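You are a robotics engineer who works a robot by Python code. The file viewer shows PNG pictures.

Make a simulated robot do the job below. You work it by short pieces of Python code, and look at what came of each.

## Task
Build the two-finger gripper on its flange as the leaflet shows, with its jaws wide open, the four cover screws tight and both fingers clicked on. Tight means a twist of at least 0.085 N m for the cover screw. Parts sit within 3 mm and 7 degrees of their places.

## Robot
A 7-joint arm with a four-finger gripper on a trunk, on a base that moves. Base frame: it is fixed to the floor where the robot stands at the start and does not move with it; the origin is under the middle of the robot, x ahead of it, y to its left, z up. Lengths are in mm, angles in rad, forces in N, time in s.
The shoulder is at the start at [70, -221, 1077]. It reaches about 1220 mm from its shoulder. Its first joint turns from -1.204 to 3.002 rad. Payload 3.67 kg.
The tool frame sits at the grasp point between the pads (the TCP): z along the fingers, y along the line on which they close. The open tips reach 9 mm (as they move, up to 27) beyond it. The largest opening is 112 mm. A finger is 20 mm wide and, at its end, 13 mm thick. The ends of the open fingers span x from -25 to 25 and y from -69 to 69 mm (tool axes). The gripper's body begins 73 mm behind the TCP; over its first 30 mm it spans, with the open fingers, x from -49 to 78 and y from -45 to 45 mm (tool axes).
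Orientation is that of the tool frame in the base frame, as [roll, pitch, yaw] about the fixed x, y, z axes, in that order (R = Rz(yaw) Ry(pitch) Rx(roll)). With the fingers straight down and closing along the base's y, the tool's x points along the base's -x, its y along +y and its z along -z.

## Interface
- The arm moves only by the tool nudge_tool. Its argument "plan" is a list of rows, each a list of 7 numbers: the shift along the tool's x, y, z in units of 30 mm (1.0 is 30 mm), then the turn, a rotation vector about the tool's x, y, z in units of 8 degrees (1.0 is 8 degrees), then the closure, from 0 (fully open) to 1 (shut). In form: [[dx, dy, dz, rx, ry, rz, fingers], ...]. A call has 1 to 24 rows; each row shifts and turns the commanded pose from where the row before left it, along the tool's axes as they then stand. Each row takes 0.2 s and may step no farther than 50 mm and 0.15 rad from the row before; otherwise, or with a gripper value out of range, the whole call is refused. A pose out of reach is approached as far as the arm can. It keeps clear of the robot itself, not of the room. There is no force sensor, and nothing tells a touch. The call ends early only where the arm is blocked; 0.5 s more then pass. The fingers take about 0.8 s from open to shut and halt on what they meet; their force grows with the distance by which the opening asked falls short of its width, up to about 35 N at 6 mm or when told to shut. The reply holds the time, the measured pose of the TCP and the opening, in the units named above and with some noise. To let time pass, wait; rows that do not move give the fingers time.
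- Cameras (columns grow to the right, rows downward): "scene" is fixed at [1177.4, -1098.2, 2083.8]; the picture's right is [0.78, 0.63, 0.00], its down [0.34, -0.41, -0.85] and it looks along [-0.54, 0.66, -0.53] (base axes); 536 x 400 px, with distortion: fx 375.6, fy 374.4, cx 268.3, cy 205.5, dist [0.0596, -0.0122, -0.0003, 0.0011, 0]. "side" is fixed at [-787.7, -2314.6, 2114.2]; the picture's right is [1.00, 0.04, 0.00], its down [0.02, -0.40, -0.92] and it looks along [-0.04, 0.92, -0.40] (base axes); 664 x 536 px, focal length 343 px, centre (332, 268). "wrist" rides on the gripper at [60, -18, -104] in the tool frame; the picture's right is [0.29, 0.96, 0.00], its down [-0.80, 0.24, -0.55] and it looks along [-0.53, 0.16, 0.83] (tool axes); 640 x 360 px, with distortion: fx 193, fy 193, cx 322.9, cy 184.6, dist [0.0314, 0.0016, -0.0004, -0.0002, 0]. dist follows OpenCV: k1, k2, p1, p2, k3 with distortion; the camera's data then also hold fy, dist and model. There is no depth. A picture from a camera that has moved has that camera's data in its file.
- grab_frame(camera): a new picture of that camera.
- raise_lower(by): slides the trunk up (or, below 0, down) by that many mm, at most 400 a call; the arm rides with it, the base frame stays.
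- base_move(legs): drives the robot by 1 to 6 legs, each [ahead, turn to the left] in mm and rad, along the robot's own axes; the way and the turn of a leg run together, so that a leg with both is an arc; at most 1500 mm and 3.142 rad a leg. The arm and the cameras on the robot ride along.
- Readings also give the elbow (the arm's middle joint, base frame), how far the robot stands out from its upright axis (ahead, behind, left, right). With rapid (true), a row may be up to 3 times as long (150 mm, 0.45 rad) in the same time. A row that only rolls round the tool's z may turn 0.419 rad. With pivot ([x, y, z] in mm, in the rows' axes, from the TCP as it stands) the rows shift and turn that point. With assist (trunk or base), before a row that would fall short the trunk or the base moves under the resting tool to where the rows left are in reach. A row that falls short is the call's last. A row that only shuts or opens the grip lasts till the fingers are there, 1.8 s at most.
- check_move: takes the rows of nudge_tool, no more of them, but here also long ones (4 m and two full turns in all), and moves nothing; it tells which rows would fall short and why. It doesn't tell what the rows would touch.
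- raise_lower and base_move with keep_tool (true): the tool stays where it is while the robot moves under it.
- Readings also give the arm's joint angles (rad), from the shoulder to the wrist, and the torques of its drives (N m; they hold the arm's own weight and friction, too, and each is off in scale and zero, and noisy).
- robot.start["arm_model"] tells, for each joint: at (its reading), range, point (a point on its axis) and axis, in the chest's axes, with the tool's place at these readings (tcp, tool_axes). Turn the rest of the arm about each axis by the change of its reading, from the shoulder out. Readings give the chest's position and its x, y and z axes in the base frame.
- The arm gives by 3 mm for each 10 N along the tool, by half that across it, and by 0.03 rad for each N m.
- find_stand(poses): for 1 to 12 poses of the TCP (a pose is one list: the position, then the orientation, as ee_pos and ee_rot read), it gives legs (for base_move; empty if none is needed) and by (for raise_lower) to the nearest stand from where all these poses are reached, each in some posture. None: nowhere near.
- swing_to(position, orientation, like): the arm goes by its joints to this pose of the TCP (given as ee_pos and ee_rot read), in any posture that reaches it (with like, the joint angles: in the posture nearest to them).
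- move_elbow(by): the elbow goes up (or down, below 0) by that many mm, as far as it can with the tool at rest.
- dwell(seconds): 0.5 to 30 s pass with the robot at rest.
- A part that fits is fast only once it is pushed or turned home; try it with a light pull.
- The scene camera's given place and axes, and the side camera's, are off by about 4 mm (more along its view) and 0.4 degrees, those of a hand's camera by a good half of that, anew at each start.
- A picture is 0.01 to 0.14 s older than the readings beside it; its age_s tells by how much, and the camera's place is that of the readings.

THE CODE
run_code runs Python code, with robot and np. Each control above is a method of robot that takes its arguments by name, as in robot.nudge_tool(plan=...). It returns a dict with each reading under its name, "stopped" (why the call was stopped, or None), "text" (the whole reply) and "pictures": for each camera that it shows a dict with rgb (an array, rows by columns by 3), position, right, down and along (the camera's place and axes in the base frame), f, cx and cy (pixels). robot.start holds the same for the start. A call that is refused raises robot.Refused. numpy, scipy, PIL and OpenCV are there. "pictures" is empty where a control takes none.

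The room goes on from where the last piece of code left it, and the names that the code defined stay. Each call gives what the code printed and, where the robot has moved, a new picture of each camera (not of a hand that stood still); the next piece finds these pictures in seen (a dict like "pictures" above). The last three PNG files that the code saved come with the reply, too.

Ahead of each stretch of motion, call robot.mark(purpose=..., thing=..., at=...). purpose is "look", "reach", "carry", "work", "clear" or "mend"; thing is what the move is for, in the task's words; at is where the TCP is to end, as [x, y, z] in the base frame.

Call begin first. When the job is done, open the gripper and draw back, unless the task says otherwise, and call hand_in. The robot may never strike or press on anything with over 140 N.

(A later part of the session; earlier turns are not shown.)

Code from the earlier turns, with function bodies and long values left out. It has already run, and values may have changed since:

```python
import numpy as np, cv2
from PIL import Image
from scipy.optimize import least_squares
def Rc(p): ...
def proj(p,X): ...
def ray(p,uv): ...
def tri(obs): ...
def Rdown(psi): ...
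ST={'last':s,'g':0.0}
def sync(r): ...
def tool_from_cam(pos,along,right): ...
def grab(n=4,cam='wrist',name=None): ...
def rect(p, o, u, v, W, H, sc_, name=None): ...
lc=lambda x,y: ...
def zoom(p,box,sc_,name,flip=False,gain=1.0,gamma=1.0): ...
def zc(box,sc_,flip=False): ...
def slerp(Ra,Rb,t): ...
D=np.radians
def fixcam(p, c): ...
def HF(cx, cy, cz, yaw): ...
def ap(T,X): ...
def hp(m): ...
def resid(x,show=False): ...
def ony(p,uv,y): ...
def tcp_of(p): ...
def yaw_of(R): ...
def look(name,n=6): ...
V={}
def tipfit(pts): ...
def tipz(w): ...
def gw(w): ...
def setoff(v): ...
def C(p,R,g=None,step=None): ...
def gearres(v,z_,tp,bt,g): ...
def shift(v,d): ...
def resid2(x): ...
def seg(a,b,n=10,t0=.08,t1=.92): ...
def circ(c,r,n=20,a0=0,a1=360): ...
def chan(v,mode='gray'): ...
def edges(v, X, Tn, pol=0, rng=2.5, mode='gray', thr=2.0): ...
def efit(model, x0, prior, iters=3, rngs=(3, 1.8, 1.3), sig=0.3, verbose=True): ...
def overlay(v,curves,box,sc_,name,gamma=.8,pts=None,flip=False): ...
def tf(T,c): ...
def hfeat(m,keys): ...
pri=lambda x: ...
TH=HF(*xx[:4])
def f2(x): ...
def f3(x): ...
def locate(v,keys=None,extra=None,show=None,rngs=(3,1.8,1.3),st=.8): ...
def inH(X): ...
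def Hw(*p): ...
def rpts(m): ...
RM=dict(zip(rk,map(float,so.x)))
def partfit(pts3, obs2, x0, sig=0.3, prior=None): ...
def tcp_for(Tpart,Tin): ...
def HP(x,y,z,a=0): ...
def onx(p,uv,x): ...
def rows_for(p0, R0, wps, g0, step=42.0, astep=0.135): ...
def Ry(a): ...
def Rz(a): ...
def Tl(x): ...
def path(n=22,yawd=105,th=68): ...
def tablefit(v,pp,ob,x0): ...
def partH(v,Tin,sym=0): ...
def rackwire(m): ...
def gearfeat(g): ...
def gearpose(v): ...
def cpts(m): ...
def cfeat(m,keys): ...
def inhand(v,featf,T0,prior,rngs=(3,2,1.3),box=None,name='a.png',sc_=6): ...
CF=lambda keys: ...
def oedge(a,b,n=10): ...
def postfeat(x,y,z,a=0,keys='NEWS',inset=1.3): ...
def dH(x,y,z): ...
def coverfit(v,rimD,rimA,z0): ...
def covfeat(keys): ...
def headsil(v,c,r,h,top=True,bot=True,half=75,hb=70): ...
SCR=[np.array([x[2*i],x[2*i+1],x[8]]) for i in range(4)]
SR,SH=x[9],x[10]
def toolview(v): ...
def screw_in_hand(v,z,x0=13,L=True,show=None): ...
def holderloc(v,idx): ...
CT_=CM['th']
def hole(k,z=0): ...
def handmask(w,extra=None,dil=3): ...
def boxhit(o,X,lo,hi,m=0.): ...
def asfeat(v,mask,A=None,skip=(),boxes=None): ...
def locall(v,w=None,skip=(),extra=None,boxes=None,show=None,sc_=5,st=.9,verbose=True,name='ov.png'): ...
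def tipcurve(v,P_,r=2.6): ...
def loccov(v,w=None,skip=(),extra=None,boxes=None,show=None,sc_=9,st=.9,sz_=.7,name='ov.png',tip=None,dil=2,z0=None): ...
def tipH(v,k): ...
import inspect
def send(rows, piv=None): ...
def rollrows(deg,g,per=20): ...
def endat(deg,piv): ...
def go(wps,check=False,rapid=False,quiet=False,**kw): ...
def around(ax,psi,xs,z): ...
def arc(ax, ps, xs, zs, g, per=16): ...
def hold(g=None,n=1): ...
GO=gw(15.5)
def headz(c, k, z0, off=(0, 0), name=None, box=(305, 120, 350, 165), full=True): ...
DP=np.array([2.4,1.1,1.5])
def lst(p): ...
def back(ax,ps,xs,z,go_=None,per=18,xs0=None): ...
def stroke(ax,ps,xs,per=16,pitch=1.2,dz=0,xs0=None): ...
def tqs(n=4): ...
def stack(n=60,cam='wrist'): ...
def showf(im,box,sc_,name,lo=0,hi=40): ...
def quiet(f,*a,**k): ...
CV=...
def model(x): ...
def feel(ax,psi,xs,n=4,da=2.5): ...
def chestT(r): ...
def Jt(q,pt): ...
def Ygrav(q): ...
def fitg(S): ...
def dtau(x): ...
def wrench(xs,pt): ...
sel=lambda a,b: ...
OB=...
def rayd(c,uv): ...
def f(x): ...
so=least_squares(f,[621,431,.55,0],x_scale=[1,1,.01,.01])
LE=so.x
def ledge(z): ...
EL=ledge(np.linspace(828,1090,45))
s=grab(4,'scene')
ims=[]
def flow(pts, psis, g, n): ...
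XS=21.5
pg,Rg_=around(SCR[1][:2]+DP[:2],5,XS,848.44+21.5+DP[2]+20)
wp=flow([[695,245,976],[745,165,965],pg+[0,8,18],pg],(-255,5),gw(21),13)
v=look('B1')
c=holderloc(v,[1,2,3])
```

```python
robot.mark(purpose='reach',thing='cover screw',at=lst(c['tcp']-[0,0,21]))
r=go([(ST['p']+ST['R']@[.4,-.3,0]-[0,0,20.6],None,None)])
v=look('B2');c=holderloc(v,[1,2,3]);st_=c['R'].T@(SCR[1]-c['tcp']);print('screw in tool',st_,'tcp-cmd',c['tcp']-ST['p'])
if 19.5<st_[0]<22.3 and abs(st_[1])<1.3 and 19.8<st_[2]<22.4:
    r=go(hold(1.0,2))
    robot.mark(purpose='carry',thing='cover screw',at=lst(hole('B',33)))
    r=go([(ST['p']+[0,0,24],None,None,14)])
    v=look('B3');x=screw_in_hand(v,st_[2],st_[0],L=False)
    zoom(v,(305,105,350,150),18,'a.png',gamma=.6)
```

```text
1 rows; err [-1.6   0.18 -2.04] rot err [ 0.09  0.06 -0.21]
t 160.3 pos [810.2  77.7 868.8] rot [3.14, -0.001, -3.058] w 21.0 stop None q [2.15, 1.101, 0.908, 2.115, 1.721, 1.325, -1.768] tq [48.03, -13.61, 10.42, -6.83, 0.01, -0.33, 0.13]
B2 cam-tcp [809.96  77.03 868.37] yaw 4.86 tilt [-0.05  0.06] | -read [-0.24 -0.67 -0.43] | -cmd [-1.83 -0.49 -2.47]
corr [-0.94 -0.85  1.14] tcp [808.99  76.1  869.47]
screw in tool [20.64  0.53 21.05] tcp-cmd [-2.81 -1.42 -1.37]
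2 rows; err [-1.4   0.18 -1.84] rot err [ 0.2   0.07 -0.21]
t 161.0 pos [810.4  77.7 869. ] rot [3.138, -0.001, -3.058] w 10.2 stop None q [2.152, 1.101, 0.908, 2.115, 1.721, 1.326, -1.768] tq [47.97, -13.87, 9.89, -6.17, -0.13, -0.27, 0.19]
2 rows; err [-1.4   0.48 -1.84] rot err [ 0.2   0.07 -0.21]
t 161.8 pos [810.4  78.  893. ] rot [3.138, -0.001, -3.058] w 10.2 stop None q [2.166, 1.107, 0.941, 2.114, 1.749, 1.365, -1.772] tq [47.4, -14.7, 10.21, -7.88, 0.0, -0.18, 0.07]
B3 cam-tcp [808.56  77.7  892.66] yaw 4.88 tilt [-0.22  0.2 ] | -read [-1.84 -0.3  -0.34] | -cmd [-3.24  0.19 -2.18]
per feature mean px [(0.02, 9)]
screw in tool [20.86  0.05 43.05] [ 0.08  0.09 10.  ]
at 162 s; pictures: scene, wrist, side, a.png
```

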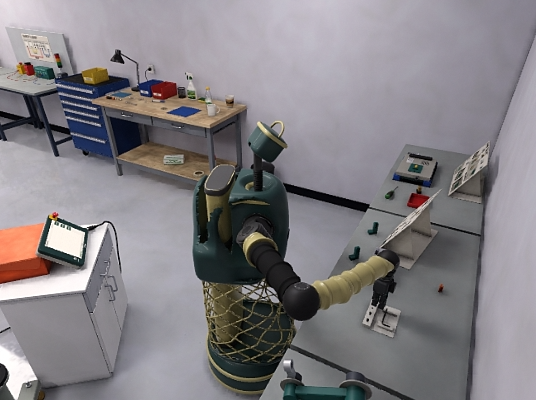

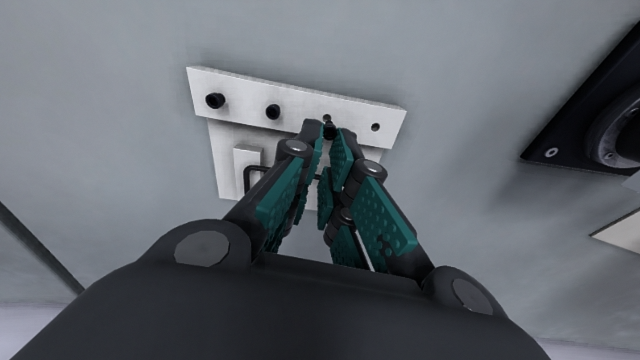

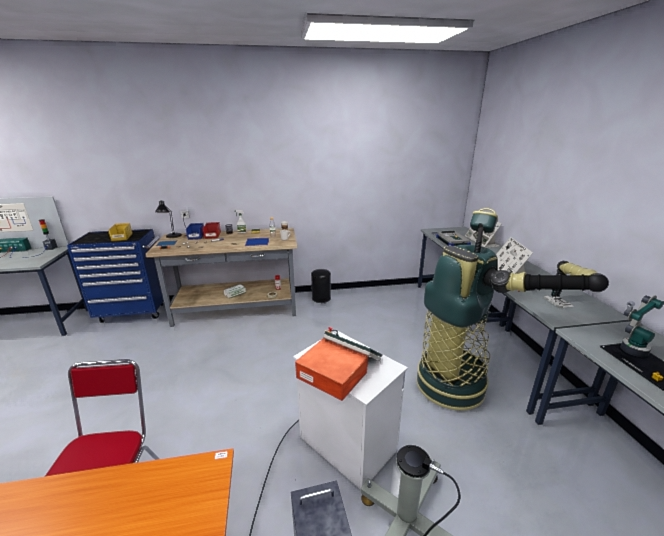

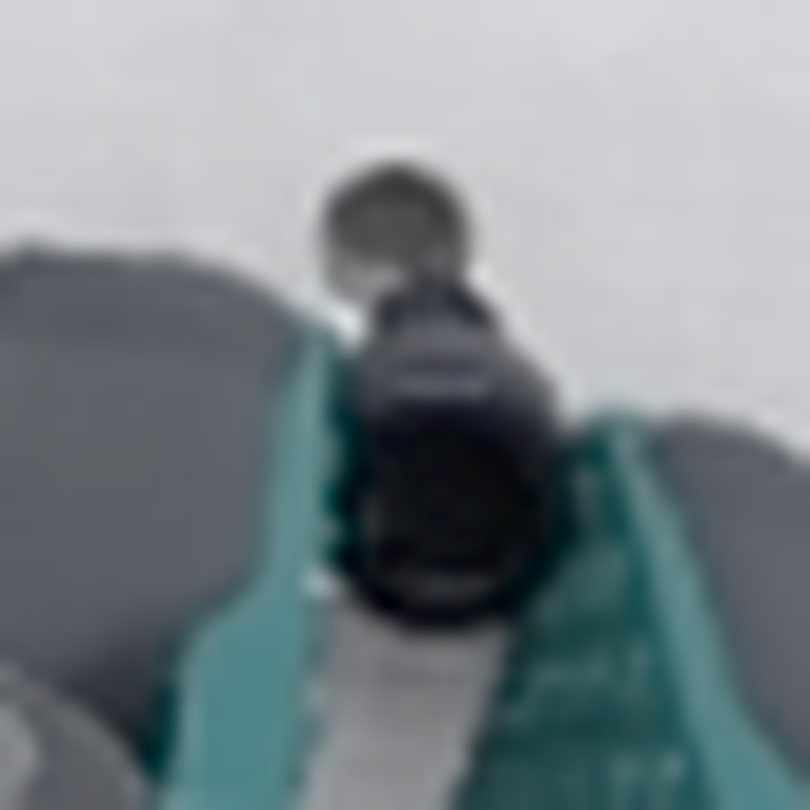

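```python
SP=np.array([20.8,0,39.3]);SM=[np.array([[320,115],[340,115],[340,143],[320,143]])]
PB0=-78.5+51
pg,_=around(hole('B')[:2]+DP[:2],PB0,SP[0],hole('B')[2]+SP[2]+4+DP[2])
wp=flow([[797,120,940],[772,195,973],pg+[2,-10,7],pg],(yaw_of(ST['R']),PB0),1.0,9)
print([lst(w[0]) for w in wp])
robot.mark(purpose='carry',thing='cover screw',at=lst(pg-DP-[0,0,12]))
r=go(wp,step=48)
BX={'C':((-29.3,-66.3,3.3),(-19.3,-56.3,9.6))}
v=look('B4');c=loccov(v,skip='BC',extra=SM,boxes=[BX['C']],show=(250,60,410,170),sc_=8,tip=SP);tipH(c,'B')
```

```text
[[806.9, 91.4, 913.7], [801.3, 107.5, 930.2], [795.1, 125.5, 943.7], [787.9, 147.0, 956.9], [780.2, 170.3, 967.9], [772.6, 193.1, 973.0], [765.0, 215.2, 972.9], [758.5, 235.3, 972.7], [755.7, 248.6, 965.6]]
9 rows; err [-2.3  -0.32 -2.12] rot err [ 0.16  0.11 -0.27]
t 164.0 pos [753.4 248.3 963.5] rot [3.14, -0.003, 2.657] w 10.2 stop None q [2.187, 0.737, 1.03, 2.002, 1.946, 1.306, -1.014] tq [57.47, -8.94, 9.93, -11.83, -0.13, -0.37, 0.13]
B4 cam-tcp [752.91 248.65 964.19] yaw -27.95 tilt [-0.34  0.21] | -read [-0.49  0.35  0.69] | -cmd [-2.79  0.04 -1.43]
hA:16/-0.0 oBA:25/0.0 oAD:12/-0.1 oDC:8/0.0 oCB:22/-0.1 sBn:8/0.4 sBi:8/0.2 sBo:8/0.3
corr [-0.89  0.01 -1.59] [-0.16  0.01  0.09] sd [0.22 0.2  0.13] tcp [752.03 248.47 962.63] yaw -27.86 tilt [-0.35  0.05] tcp-cmd [-3.67 -0.14 -2.99]
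tip [-1.2   1.38  2.63]
at 164 s; pictures: scene, wrist, side, ov.png
```

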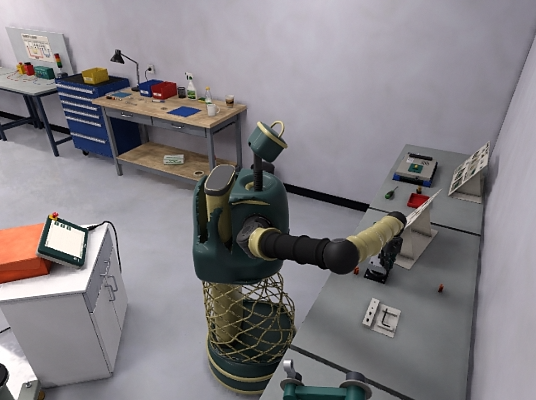

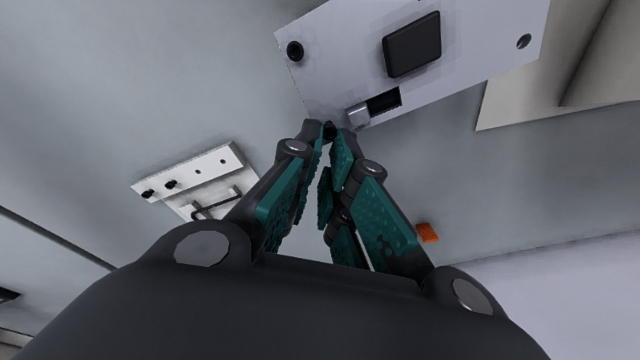

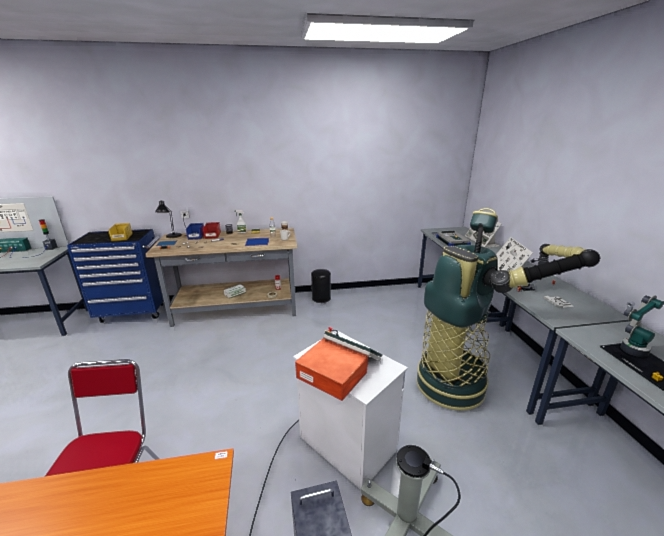

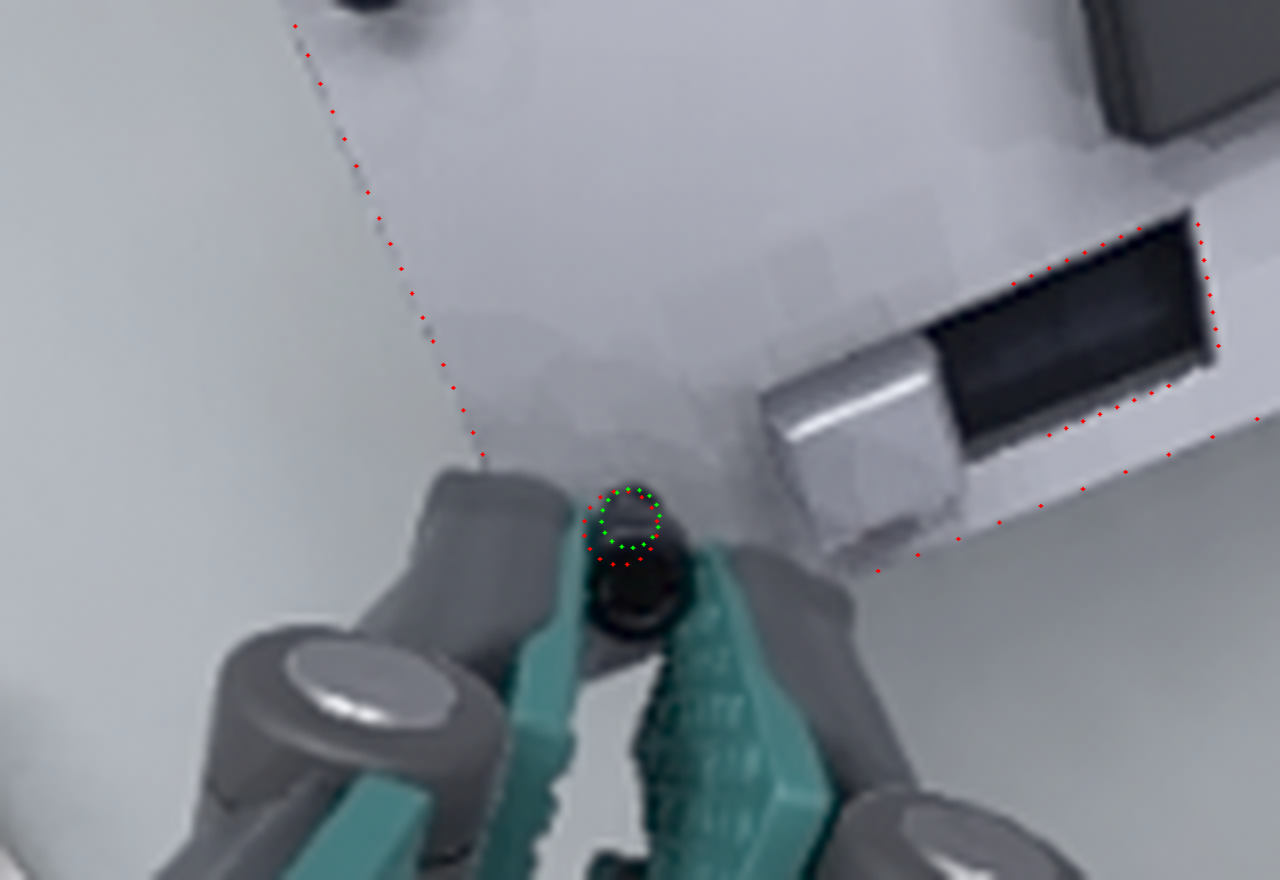

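```python
def headfit(c,k,name=None,sc_=20,h0=6):
    h=hole(k)
    model=lambda x:headsil(c,h+TH[:3,:3]@[x[0],x[1],x[2]],SR,x[3],bot=2,half=88,hb=80)
    x,sd,M=efit(model,[0,0,h0,6],lambda x:[x[0]/.4,x[1]/.4,(x[2]-h0)/5,(x[3]-6)/1],rngs=(3,2,1.3),verbose=False);print(k,'xy',x[:2],'top %.2f height %.2f'%tuple(x[2:]),sd)
    if name:
        u=proj(c,h+[0,0,3])[0].astype(int);overlay(c,[a[1] for a in model(x)],(max(u[0]-20,0),max(u[1]-20,0),u[0]+20,u[1]+20),sc_,name,gamma=.55)
    return x
headfit(c,'C','a.png')
d=inH(c['tcp']+c['R']@SP)-inH(hole('B'))
r=go([(ST['p']+TH[:3,:3]@(np.array([0,-.3,1.0])-d),None,None)])
v=look('B5');c=loccov(v,skip='BC',extra=SM,boxes=[BX['C']],show=(290,95,380,155),sc_=12,tip=SP,z0=ST['p'][2]-2.5);d=tipH(c,'B')
```

```text
C xy [-0.22 -0.98] top 5.91 height 4.68 [0.07 0.11 0.9  0.8 ]
1 rows; err [-0.41  0.69 -1.79] rot err [ 0.19  0.16 -0.15]
t 164.6 pos [756.8 247.9 962.2] rot [3.14, -0.004, 2.659] w 10.2 stop None q [2.185, 0.74, 1.028, 2.002, 1.944, 1.306, -1.019] tq [57.39, -9.49, 9.54, -11.87, -0.31, -0.28, 0.17]
B5 cam-tcp [755.48 248.33 961.97] yaw -27.79 tilt [-0.27  0.21] | -read [-1.32  0.43 -0.23] | -cmd [-1.74  1.12 -2.02]
hA:16/-0.1 oBA:23/-0.0 oAD:11/-0.1 oDC:5/0.0 oCB:23/0.0 sBn:8/0.4 sBi:8/0.2 sBo:8/0.2
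corr [-1.23 -0.97 -0.88] [-0.13  0.02  0.02] sd [0.22 0.19 0.13] tcp [754.22 247.13 961.1 ] yaw -27.78 tilt [-0.29  0.08] tcp-cmd [-3.   -0.08 -2.89]
tip [ 0.7  -0.39  1.08]
at 165 s; pictures: scene, wrist, side, a.png, ov.png
```

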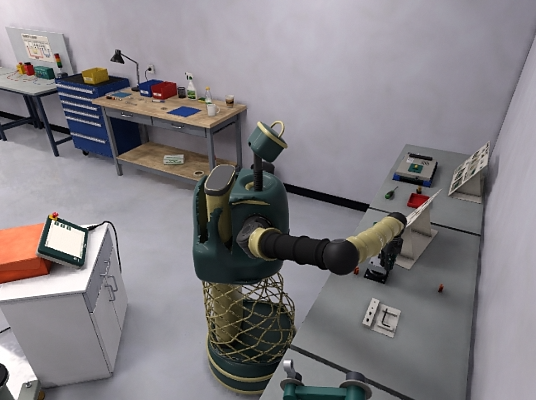

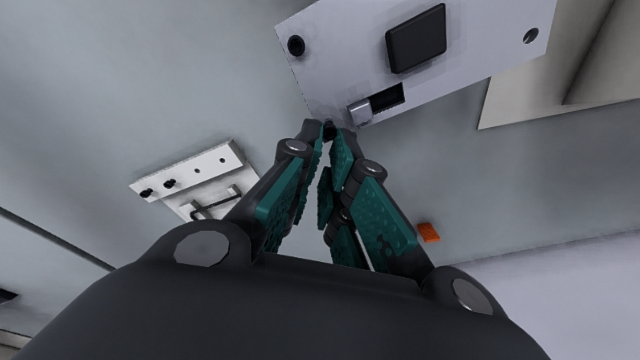

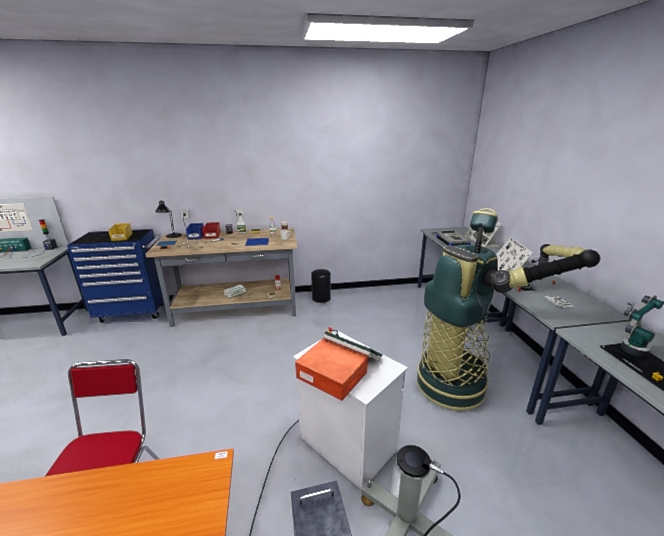

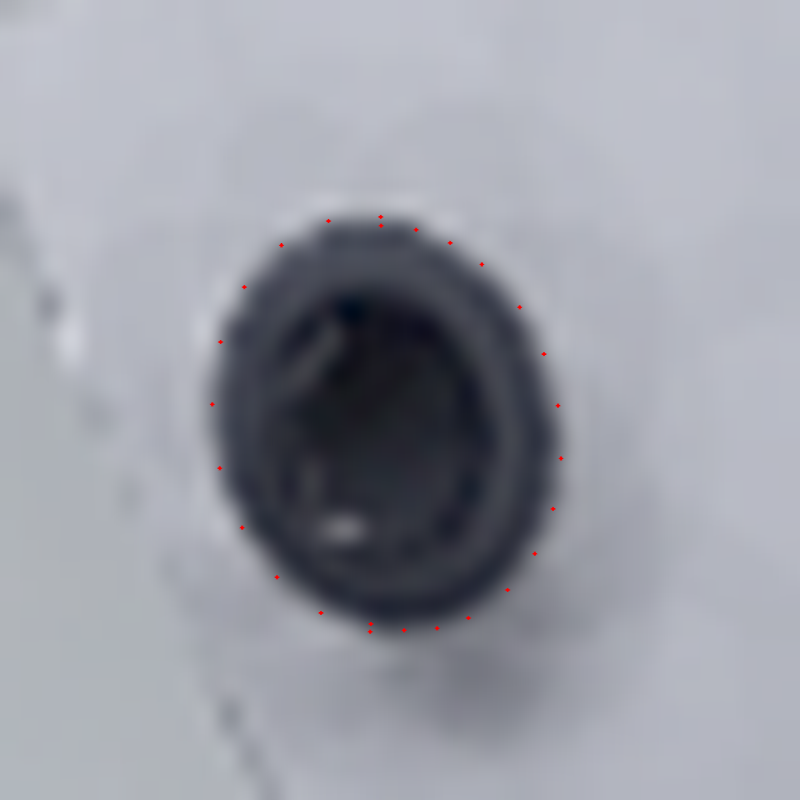

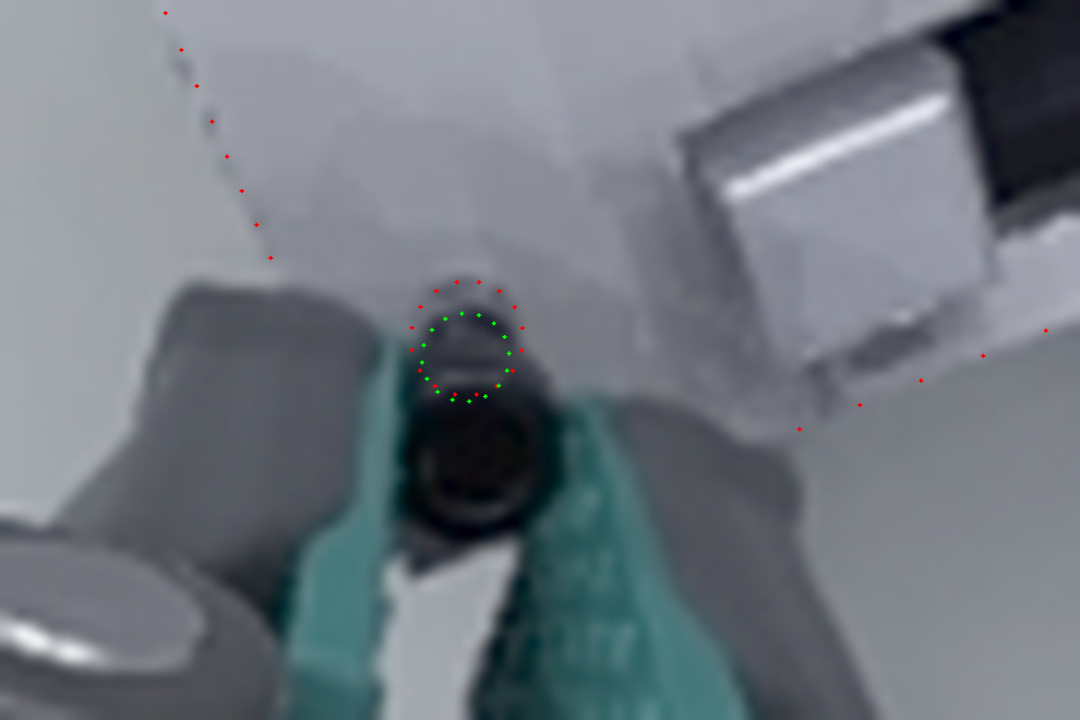

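```python
r=go([(ST['p']+dH(-.6,0,-.5),None,None),(ST['p']+dH(-.6,0,-6.5),None,None,4)])
v=look('B6');c=loccov(v,skip='BC',extra=SM,boxes=[BX['C']],show=(290,95,380,155),sc_=12,tip=SP,z0=ST['p'][2]-2.5);d=tipH(c,'B');wrench([r],[SP[0],0,30])
```

```text
3 rows; err [-1.63 -0.09 -0.99] rot err [ 0.19  0.16 -0.15]
t 165.4 pos [755.  247.  956.5] rot [3.14, -0.004, 2.659] w 10.2 stop None q [2.18, 0.74, 1.023, 2.005, 1.936, 1.297, -1.014] tq [56.64, -8.89, 10.55, -10.97, -0.05, -0.34, 0.19]
B6 cam-tcp [754.17 247.19 956.22] yaw -27.85 tilt [-0.32  0.17] | -read [-0.83  0.19 -0.28] | -cmd [-2.46  0.1  -1.27]
hA:16/-0.1 oBA:23/-0.0 oAD:11/-0.1 oDC:6/0.0 oCB:21/-0.0 sBn:8/0.4 sBi:8/0.2 sBo:8/0.2
corr [-0.61 -0.73 -1.17] [-0.12 -0.    0.04] sd [0.21 0.18 0.13] tcp [753.57 246.28 955.08] yaw -27.8 tilt [-0.32  0.04] tcp-cmd [-3.06 -0.81 -2.41]
tip [-0.12 -1.11 -4.93]
1 F [ 0.  -0.2 -1.1] M [-0.01  0.    0.02] sd [0.64 0.69 1.21 0.08]
at 165 s; pictures: scene, wrist, side, ov.png
```

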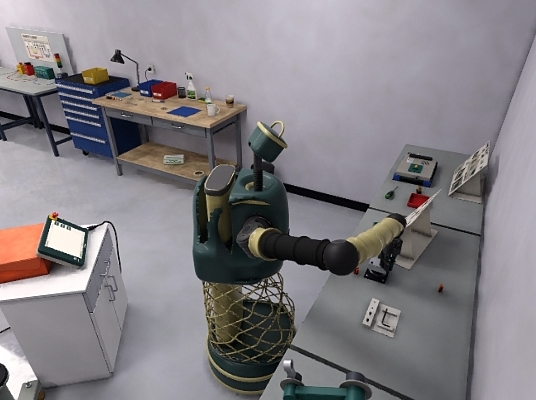

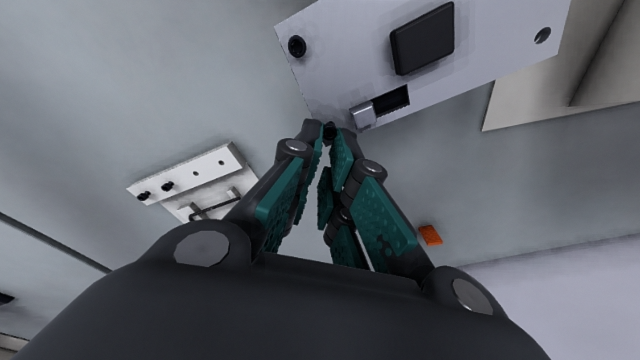

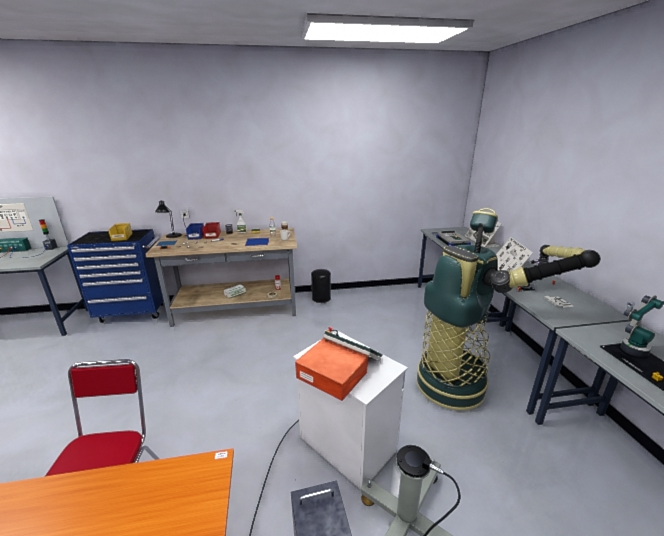

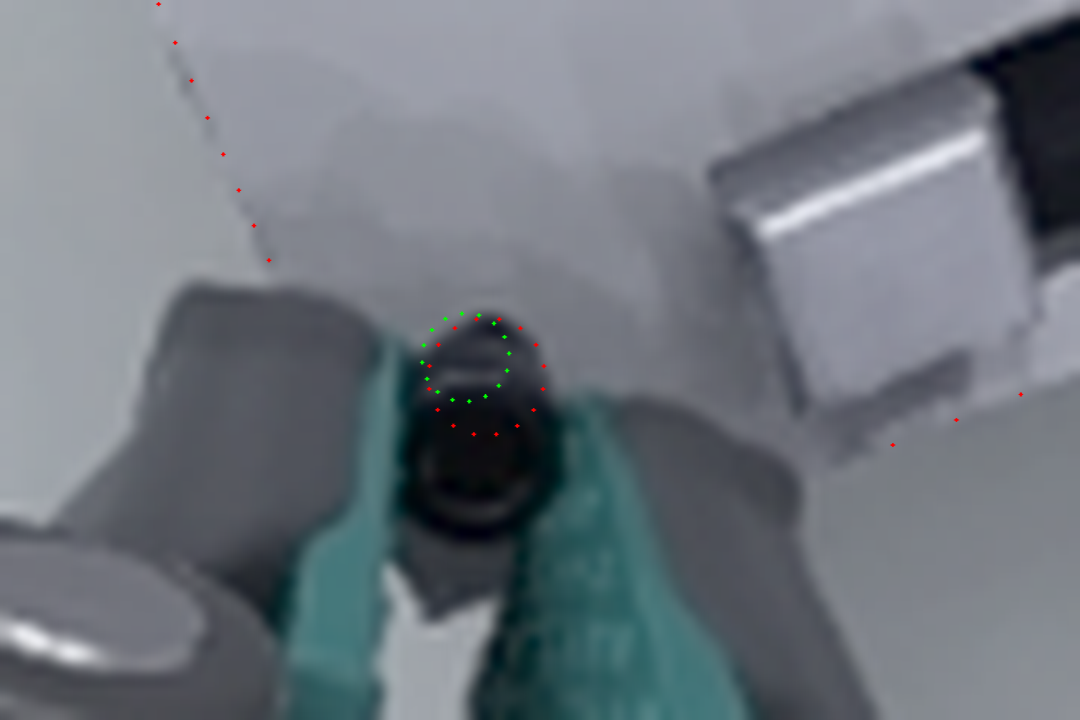

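```python
DP=np.array([2.5,1.0,1.9]);AXb=(hole('B')+dH(-.1,-.8,0))[:2]+DP[:2];PB1=-78.5-51
wp=[(*around(AXb,PB0,SP[0],951.9),1.0)]*2+arc(AXb,(PB0,PB1),(SP[0],)*2,(951.9,951.5),1.0,per=13)
robot.mark(purpose='work',thing='cover screw',at=lst(wp[-1][0]-DP))
r=go(wp,rapid=True,astep=.4)
v=look('B7');c=loccov(v,skip='BC',extra=SM,boxes=[BX['C']],show=(250,70,410,170),sc_=8,tip=SP,z0=952.2);d=tipH(c,'B');wrench([r],[SP[0],0,30]);screw_in_hand(v,21.05,20.8,L=False)
```

```text
10 rows; err [-2.08  0.13  0.6 ] rot err [ 0.22 -0.45  0.03]
t 167.9 pos [722.1 241.4 952.1] rot [3.138, -0.008, 0.882] w 9.4 stop None q [2.363, 0.644, 0.806, 2.082, 2.033, 1.119, 0.759] tq [48.38, -9.96, 5.74, -12.23, -0.02, -0.71, 0.11]
B7 cam-tcp [722.63 240.21 951.94] yaw -129.62 tilt [0.4  0.39] | -read [ 0.53 -1.19 -0.16] | -cmd [-1.56 -1.06  0.44]
oBA:15/-0.1 oDC:23/-0.1 sBn:8/0.1 sDn:8/0.1 sBi:8/0.1 sDi:8/0.1 sBo:8/0.2 sDo:8/0.2
corr [-1.47 -0.2  -1.11] [-0.01 -0.01  0.07] sd [0.18 0.2  0.18] tcp [721.23 239.96 950.84] yaw -129.55 tilt [0.4  0.38] tcp-cmd [-2.95 -1.31 -0.66]
tip [-0.27 -0.83 -9.08]
1 F [ 1.4 -1.1  8.1] M [ 0.01  0.01 -0.03] sd [0.73 0.66 1.33 0.08]
per feature mean px [(-0.09, 8)]
screw in tool [20.54  0.02 43.05] [ 0.09  0.09 10.  ]
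at 168 s; pictures: scene, wrist, side, ov.png
```

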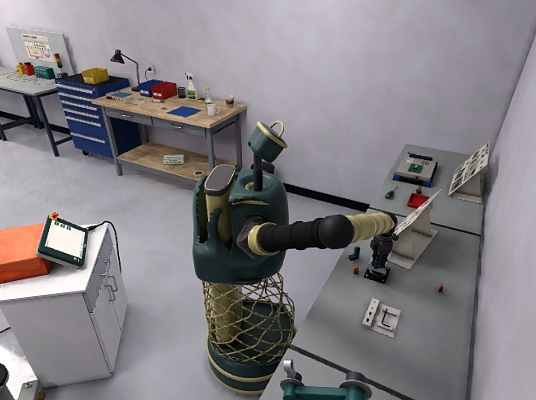

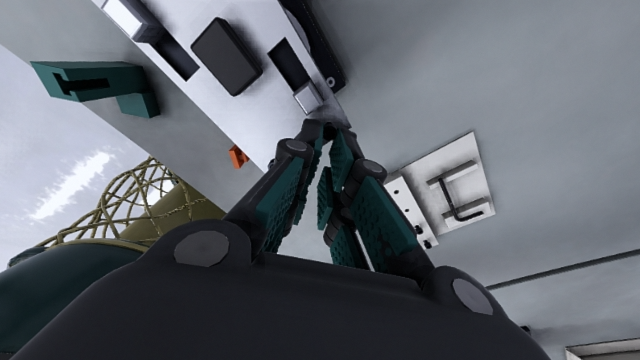

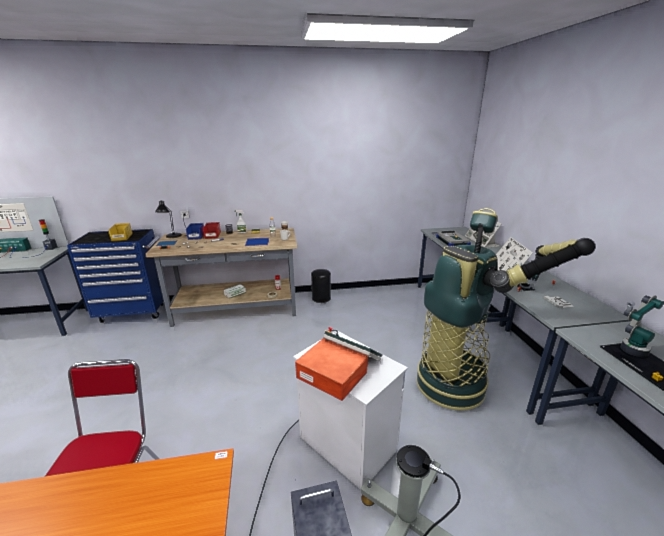

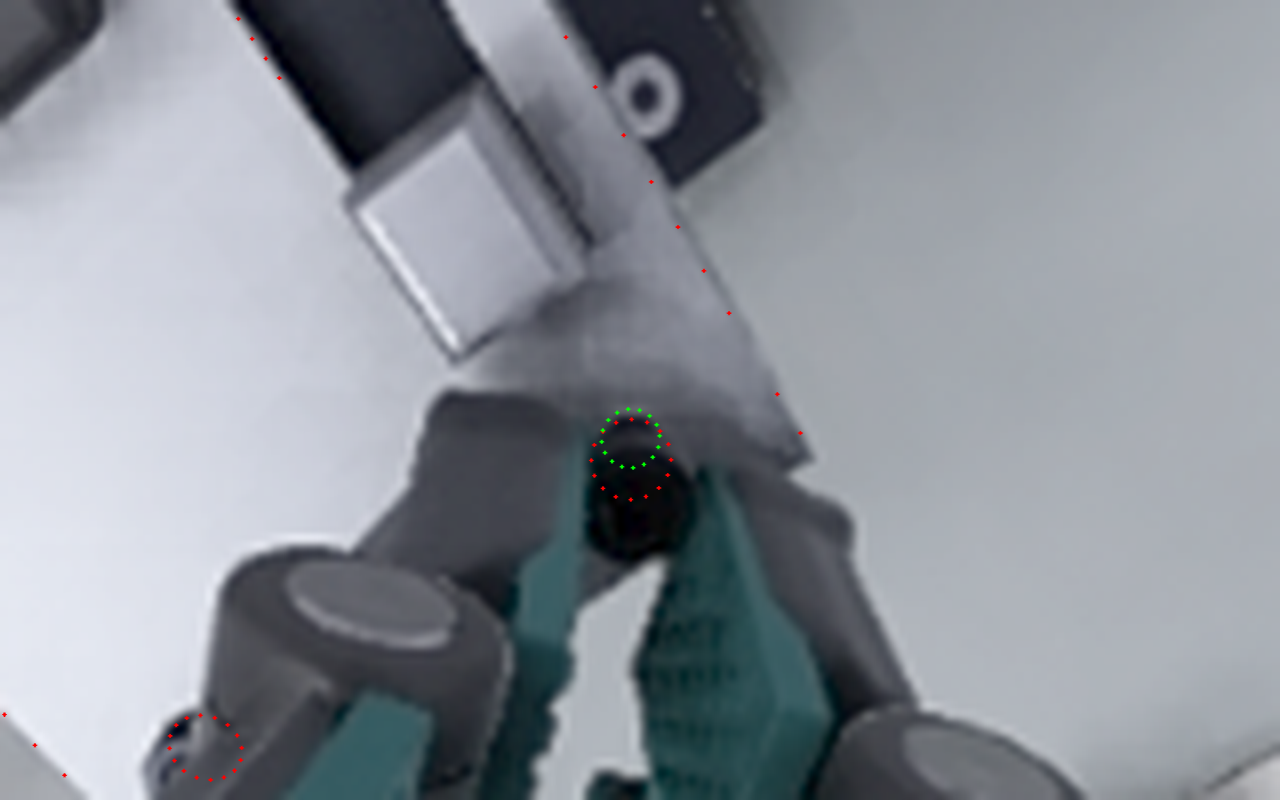

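```python
def cyc(ax,ps,xs,z,zend,go_=None,per=22,first=None,close=True):
    # open, swing back, shut, turn clockwise; heights in commanded coordinates
    g=GO if go_ is None else go_
    x0,z0_=(xs,ST['p'][2]) if first is None else first
    wp=hold(g)+arc(ax,(ps[1],ps[0]),(x0,xs),(z0_,z),g,per);wp+=[wp[-1]]
    if close:
        wp+=[(wp[-1][0],wp[-1][1],1.0)]+arc(ax,ps,(xs,xs),(z,zend),1.0,per);wp+=[wp[-1]]
    return wp
def run(wp,purpose='work',thing='cover screw',**kw):
    robot.mark(purpose=purpose,thing=thing,at=lst(wp[-1][0]-DP));r=quiet(go,wp,rapid=True,astep=.42,step=60,**kw)
    if r['stopped']:print(r['text'])
    return r
def see(n,k,skip,z0=None,h0=8,off=(-.1,-.8),full=True,name=None):
    v=quiet(look,n);c=quiet(loccov,v,skip=skip,extra=SM,boxes=[BX[j] for j in BX if j!=k],z0=ST['p'][2]-DP[2] if z0 is None else z0);CV[n]=c
    print(n,'t',ST['last']['time_s'],'w',ST['last']['gripper_width'],'axis in tool',(c['R'].T@(hole(k)+dH(*off,0)-c['tcp'])).round(2),'tcp-cmd',(c['tcp']-ST['p']).round(1),end=' ')
    u=proj(c,hole(k)+[0,0,h0])[0].astype(int);headz(c,k,h0,off,name=name,box=(u[0]-22,u[1]-22,u[0]+23,u[1]+23),full=full);return c
PSB=(-78.5+53,-78.5-53);XS=21.5
r=run(cyc(AXb,(PSB[0],PB1),XS,953.3,953.3,first=(SP[0],ST['p'][2]),close=False),'reach')
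c=see('B8','B','BC',h0=10,name='a.png')
zoom(c,(250,70,410,170),8,'b.png',gamma=.7)
```

```text
B8 t 169.7 w 15.7 axis in tool [20.97 -0.77 30.29] tcp-cmd [-2.7 -0.1 -2.2] head top over cover 10.19 side -0.27 [0.2  0.08]
at 170 s; pictures: scene, wrist, side, a.png, b.png
```

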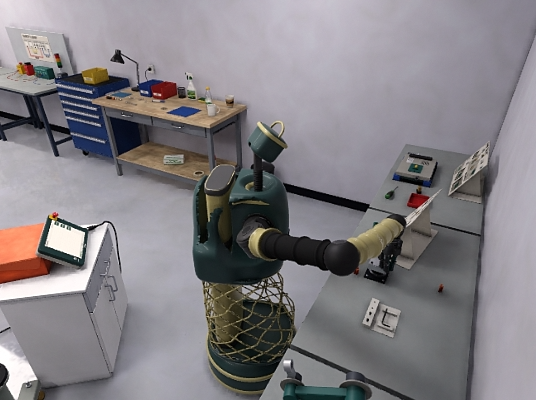

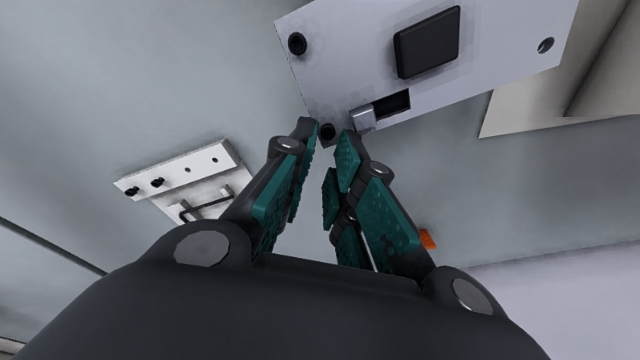

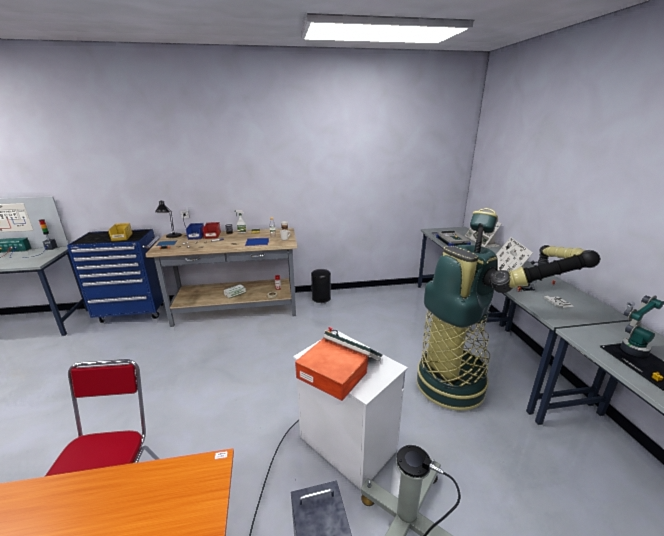

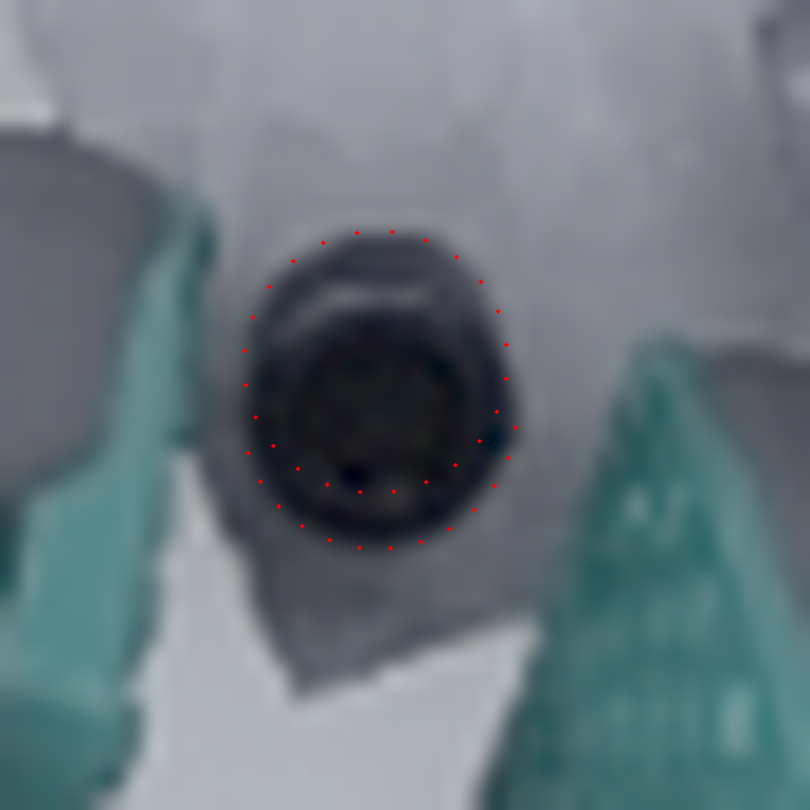

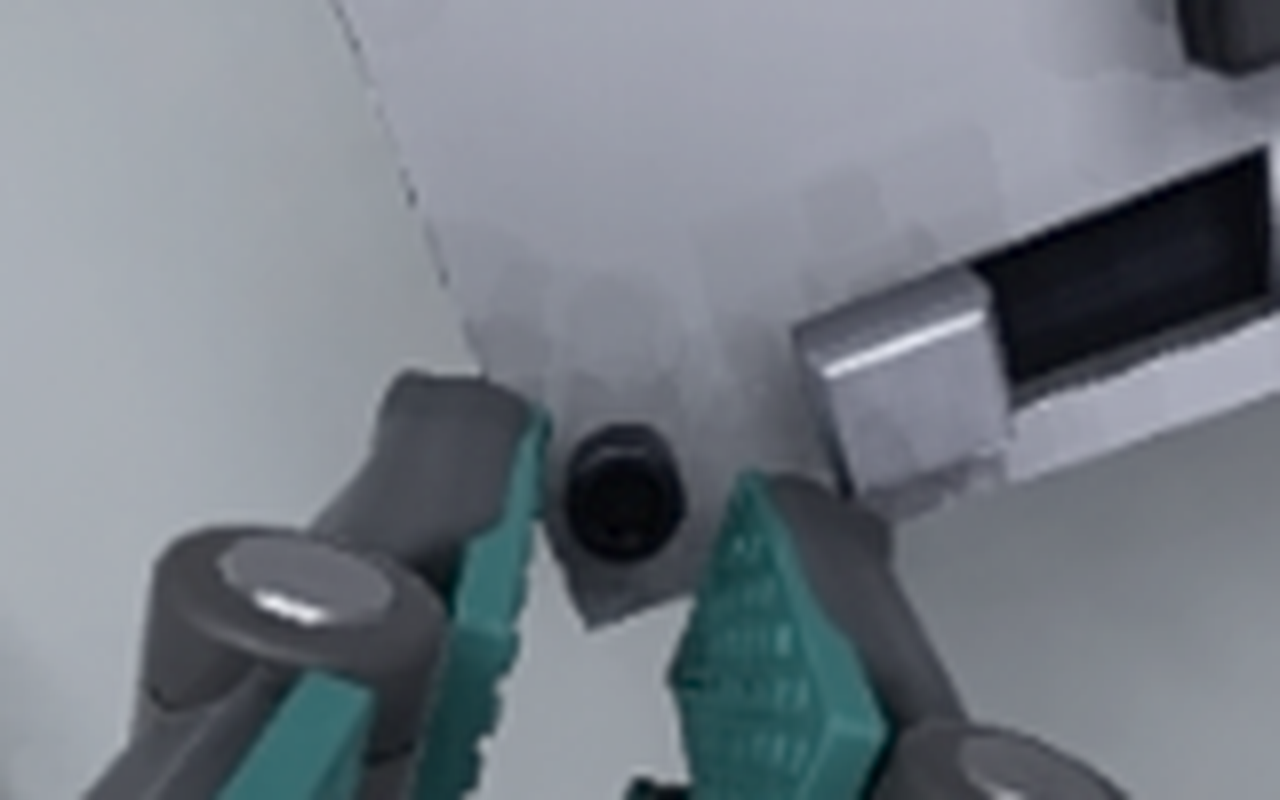

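```python
print(RM['px'],RM['py'])
def postfit(c,x0,y0,keys='NEWS',name=None):
    model=lambda x:[(c,*tf(TH,f_),pol,'gray') for f_,pol in postfeat(x[0],x[1],x[2],0,keys)]
    x,sd,M=efit(model,[x0,y0,15],lambda x:[(x[0]-x0)/.4,(x[1]-y0)/2,(x[2]-15)/.3],rngs=(2,1.5,1.2));print(x,sd)
    if name:
        u=proj(c,Hw(*x))[0].astype(int);W=[Hw(x[0]+a*RM['px'],x[1]+b*RM['py'],z) for a in(-1,1) for b in(-1,1) for z in np.linspace(CT_,13.7,5)]
        overlay(c,[a[1] for a in model(x)],(max(u[0]-35,0),max(u[1]-25,0),u[0]+35,u[1]+30),14,name,gamma=.7,pts=proj(c,np.array(W)))
    return x
xp=postfit(CV['B8'],24.3,-37.6,name='a.png')
c=quiet(loccov,V['B7'],skip='BC',extra=SM,boxes=[BX['C']],z0=951);CV['B7']=c;postfit(c,24.3,-37.6,name='b.png')
for n in('B7','B8'):
    c=CV[n];print([ (c['R'].T@(Hw(xp[0]+a*RM['px'],xp[1]-RM['py'],10)-c['tcp'])).round(1) for a in(-1,1)])
```

```text
5.819099770983014 6.933796514610827
per feature mean px [(-0.08, 6), (0.15, 6), (None, 0), (None, 0)]
[ 24.21 -37.81  14.98] [0.14 0.09 0.29]
per feature mean px [(-0.06, 6), (-0.17, 6), (-0.09, 6), (-0.3, 6)]
[ 23.72 -37.95  15.27] [0.07 0.06 0.28]
[array([ 27.5, -16.3,  23.5]), array([36.6, -9. , 23.6])]
[array([35.4,  9.5, 23.7]), array([26.1, 16.4, 23.7])]
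at 170 s; pictures: a.png, b.png
```

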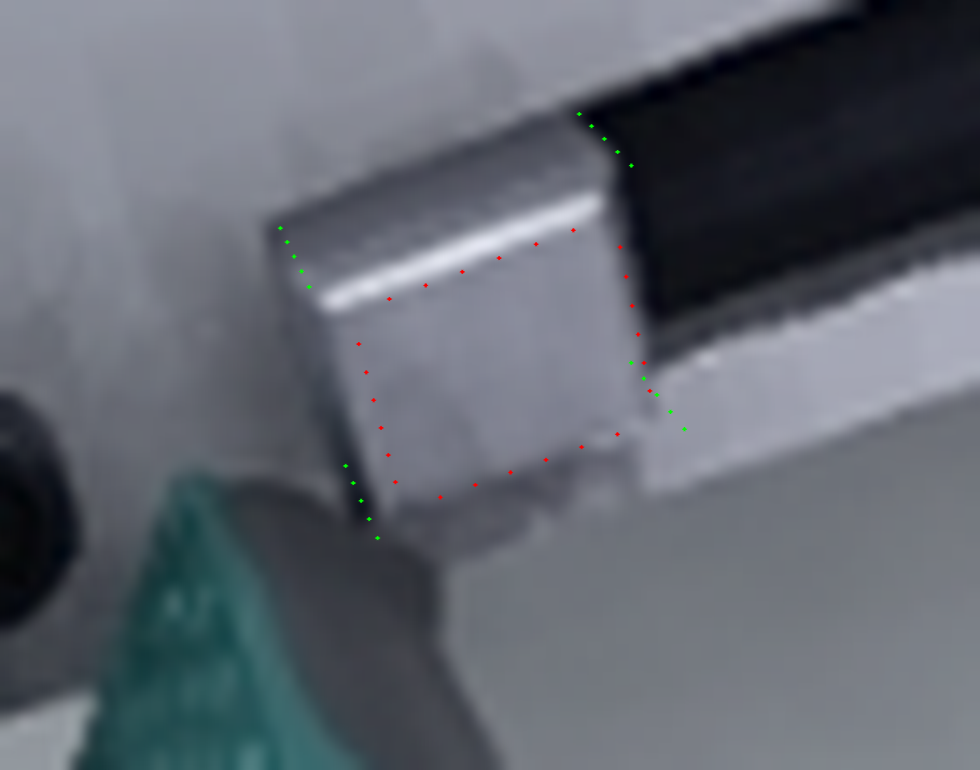

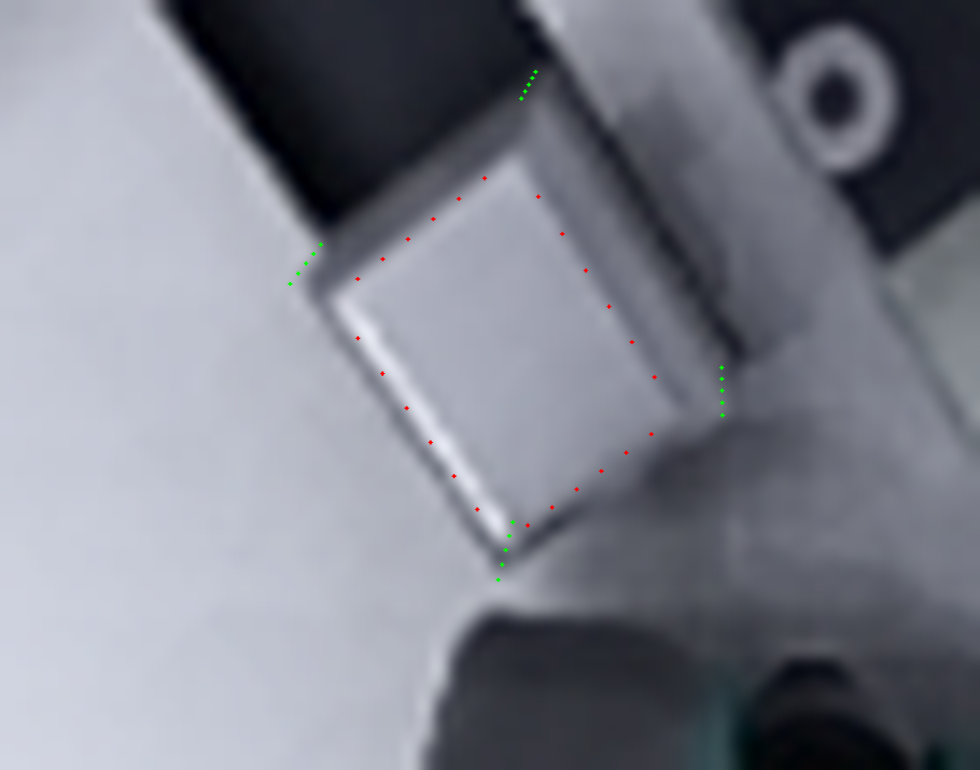

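```python
PSB=(-27,-131)
def strokes(ax,ps,xs,zs,press=0.,go_=None,per=22,cur=None,pitch=1.):
    # a run of strokes; the hand starts open at the head of the first one and ends open at the head of the next
    g=GO if go_ is None else go_;dz=pitch*(ps[0]-ps[1])/360+press
    for i,z in enumerate(zs[:-1]):
        p0=(ps[0],xs) if (i or cur is None) else cur
        wp=hold(1.0)+arc(ax,(p0[0],ps[1]),(p0[1],p0[1]),(z,z-dz),1.0,per);wp+=[wp[-1]]
        wp+=[(wp[-1][0],wp[-1][1],g)]+arc(ax,(ps[1],ps[0]),(p0[1],xs),(z-dz,zs[i+1]),g,per)
        r=run(wp)
        if r['stopped']:break
    return r
r=strokes(AXb,PSB,XS,[953.3,953.2,953,952.7,952.4,952.2],press=.7,cur=(-25.5,XS));NB=102+5*104
c=see('B9','B','BC',h0=9,name='a.png')
```

```text
B9 t 187.8 w 15.5 axis in tool [21.04  0.47 28.38] tcp-cmd [-3.  -1.1 -3. ] head top over cover 8.59 side -0.19 [0.2  0.08]
at 188 s; pictures: scene, wrist, side, a.png
```

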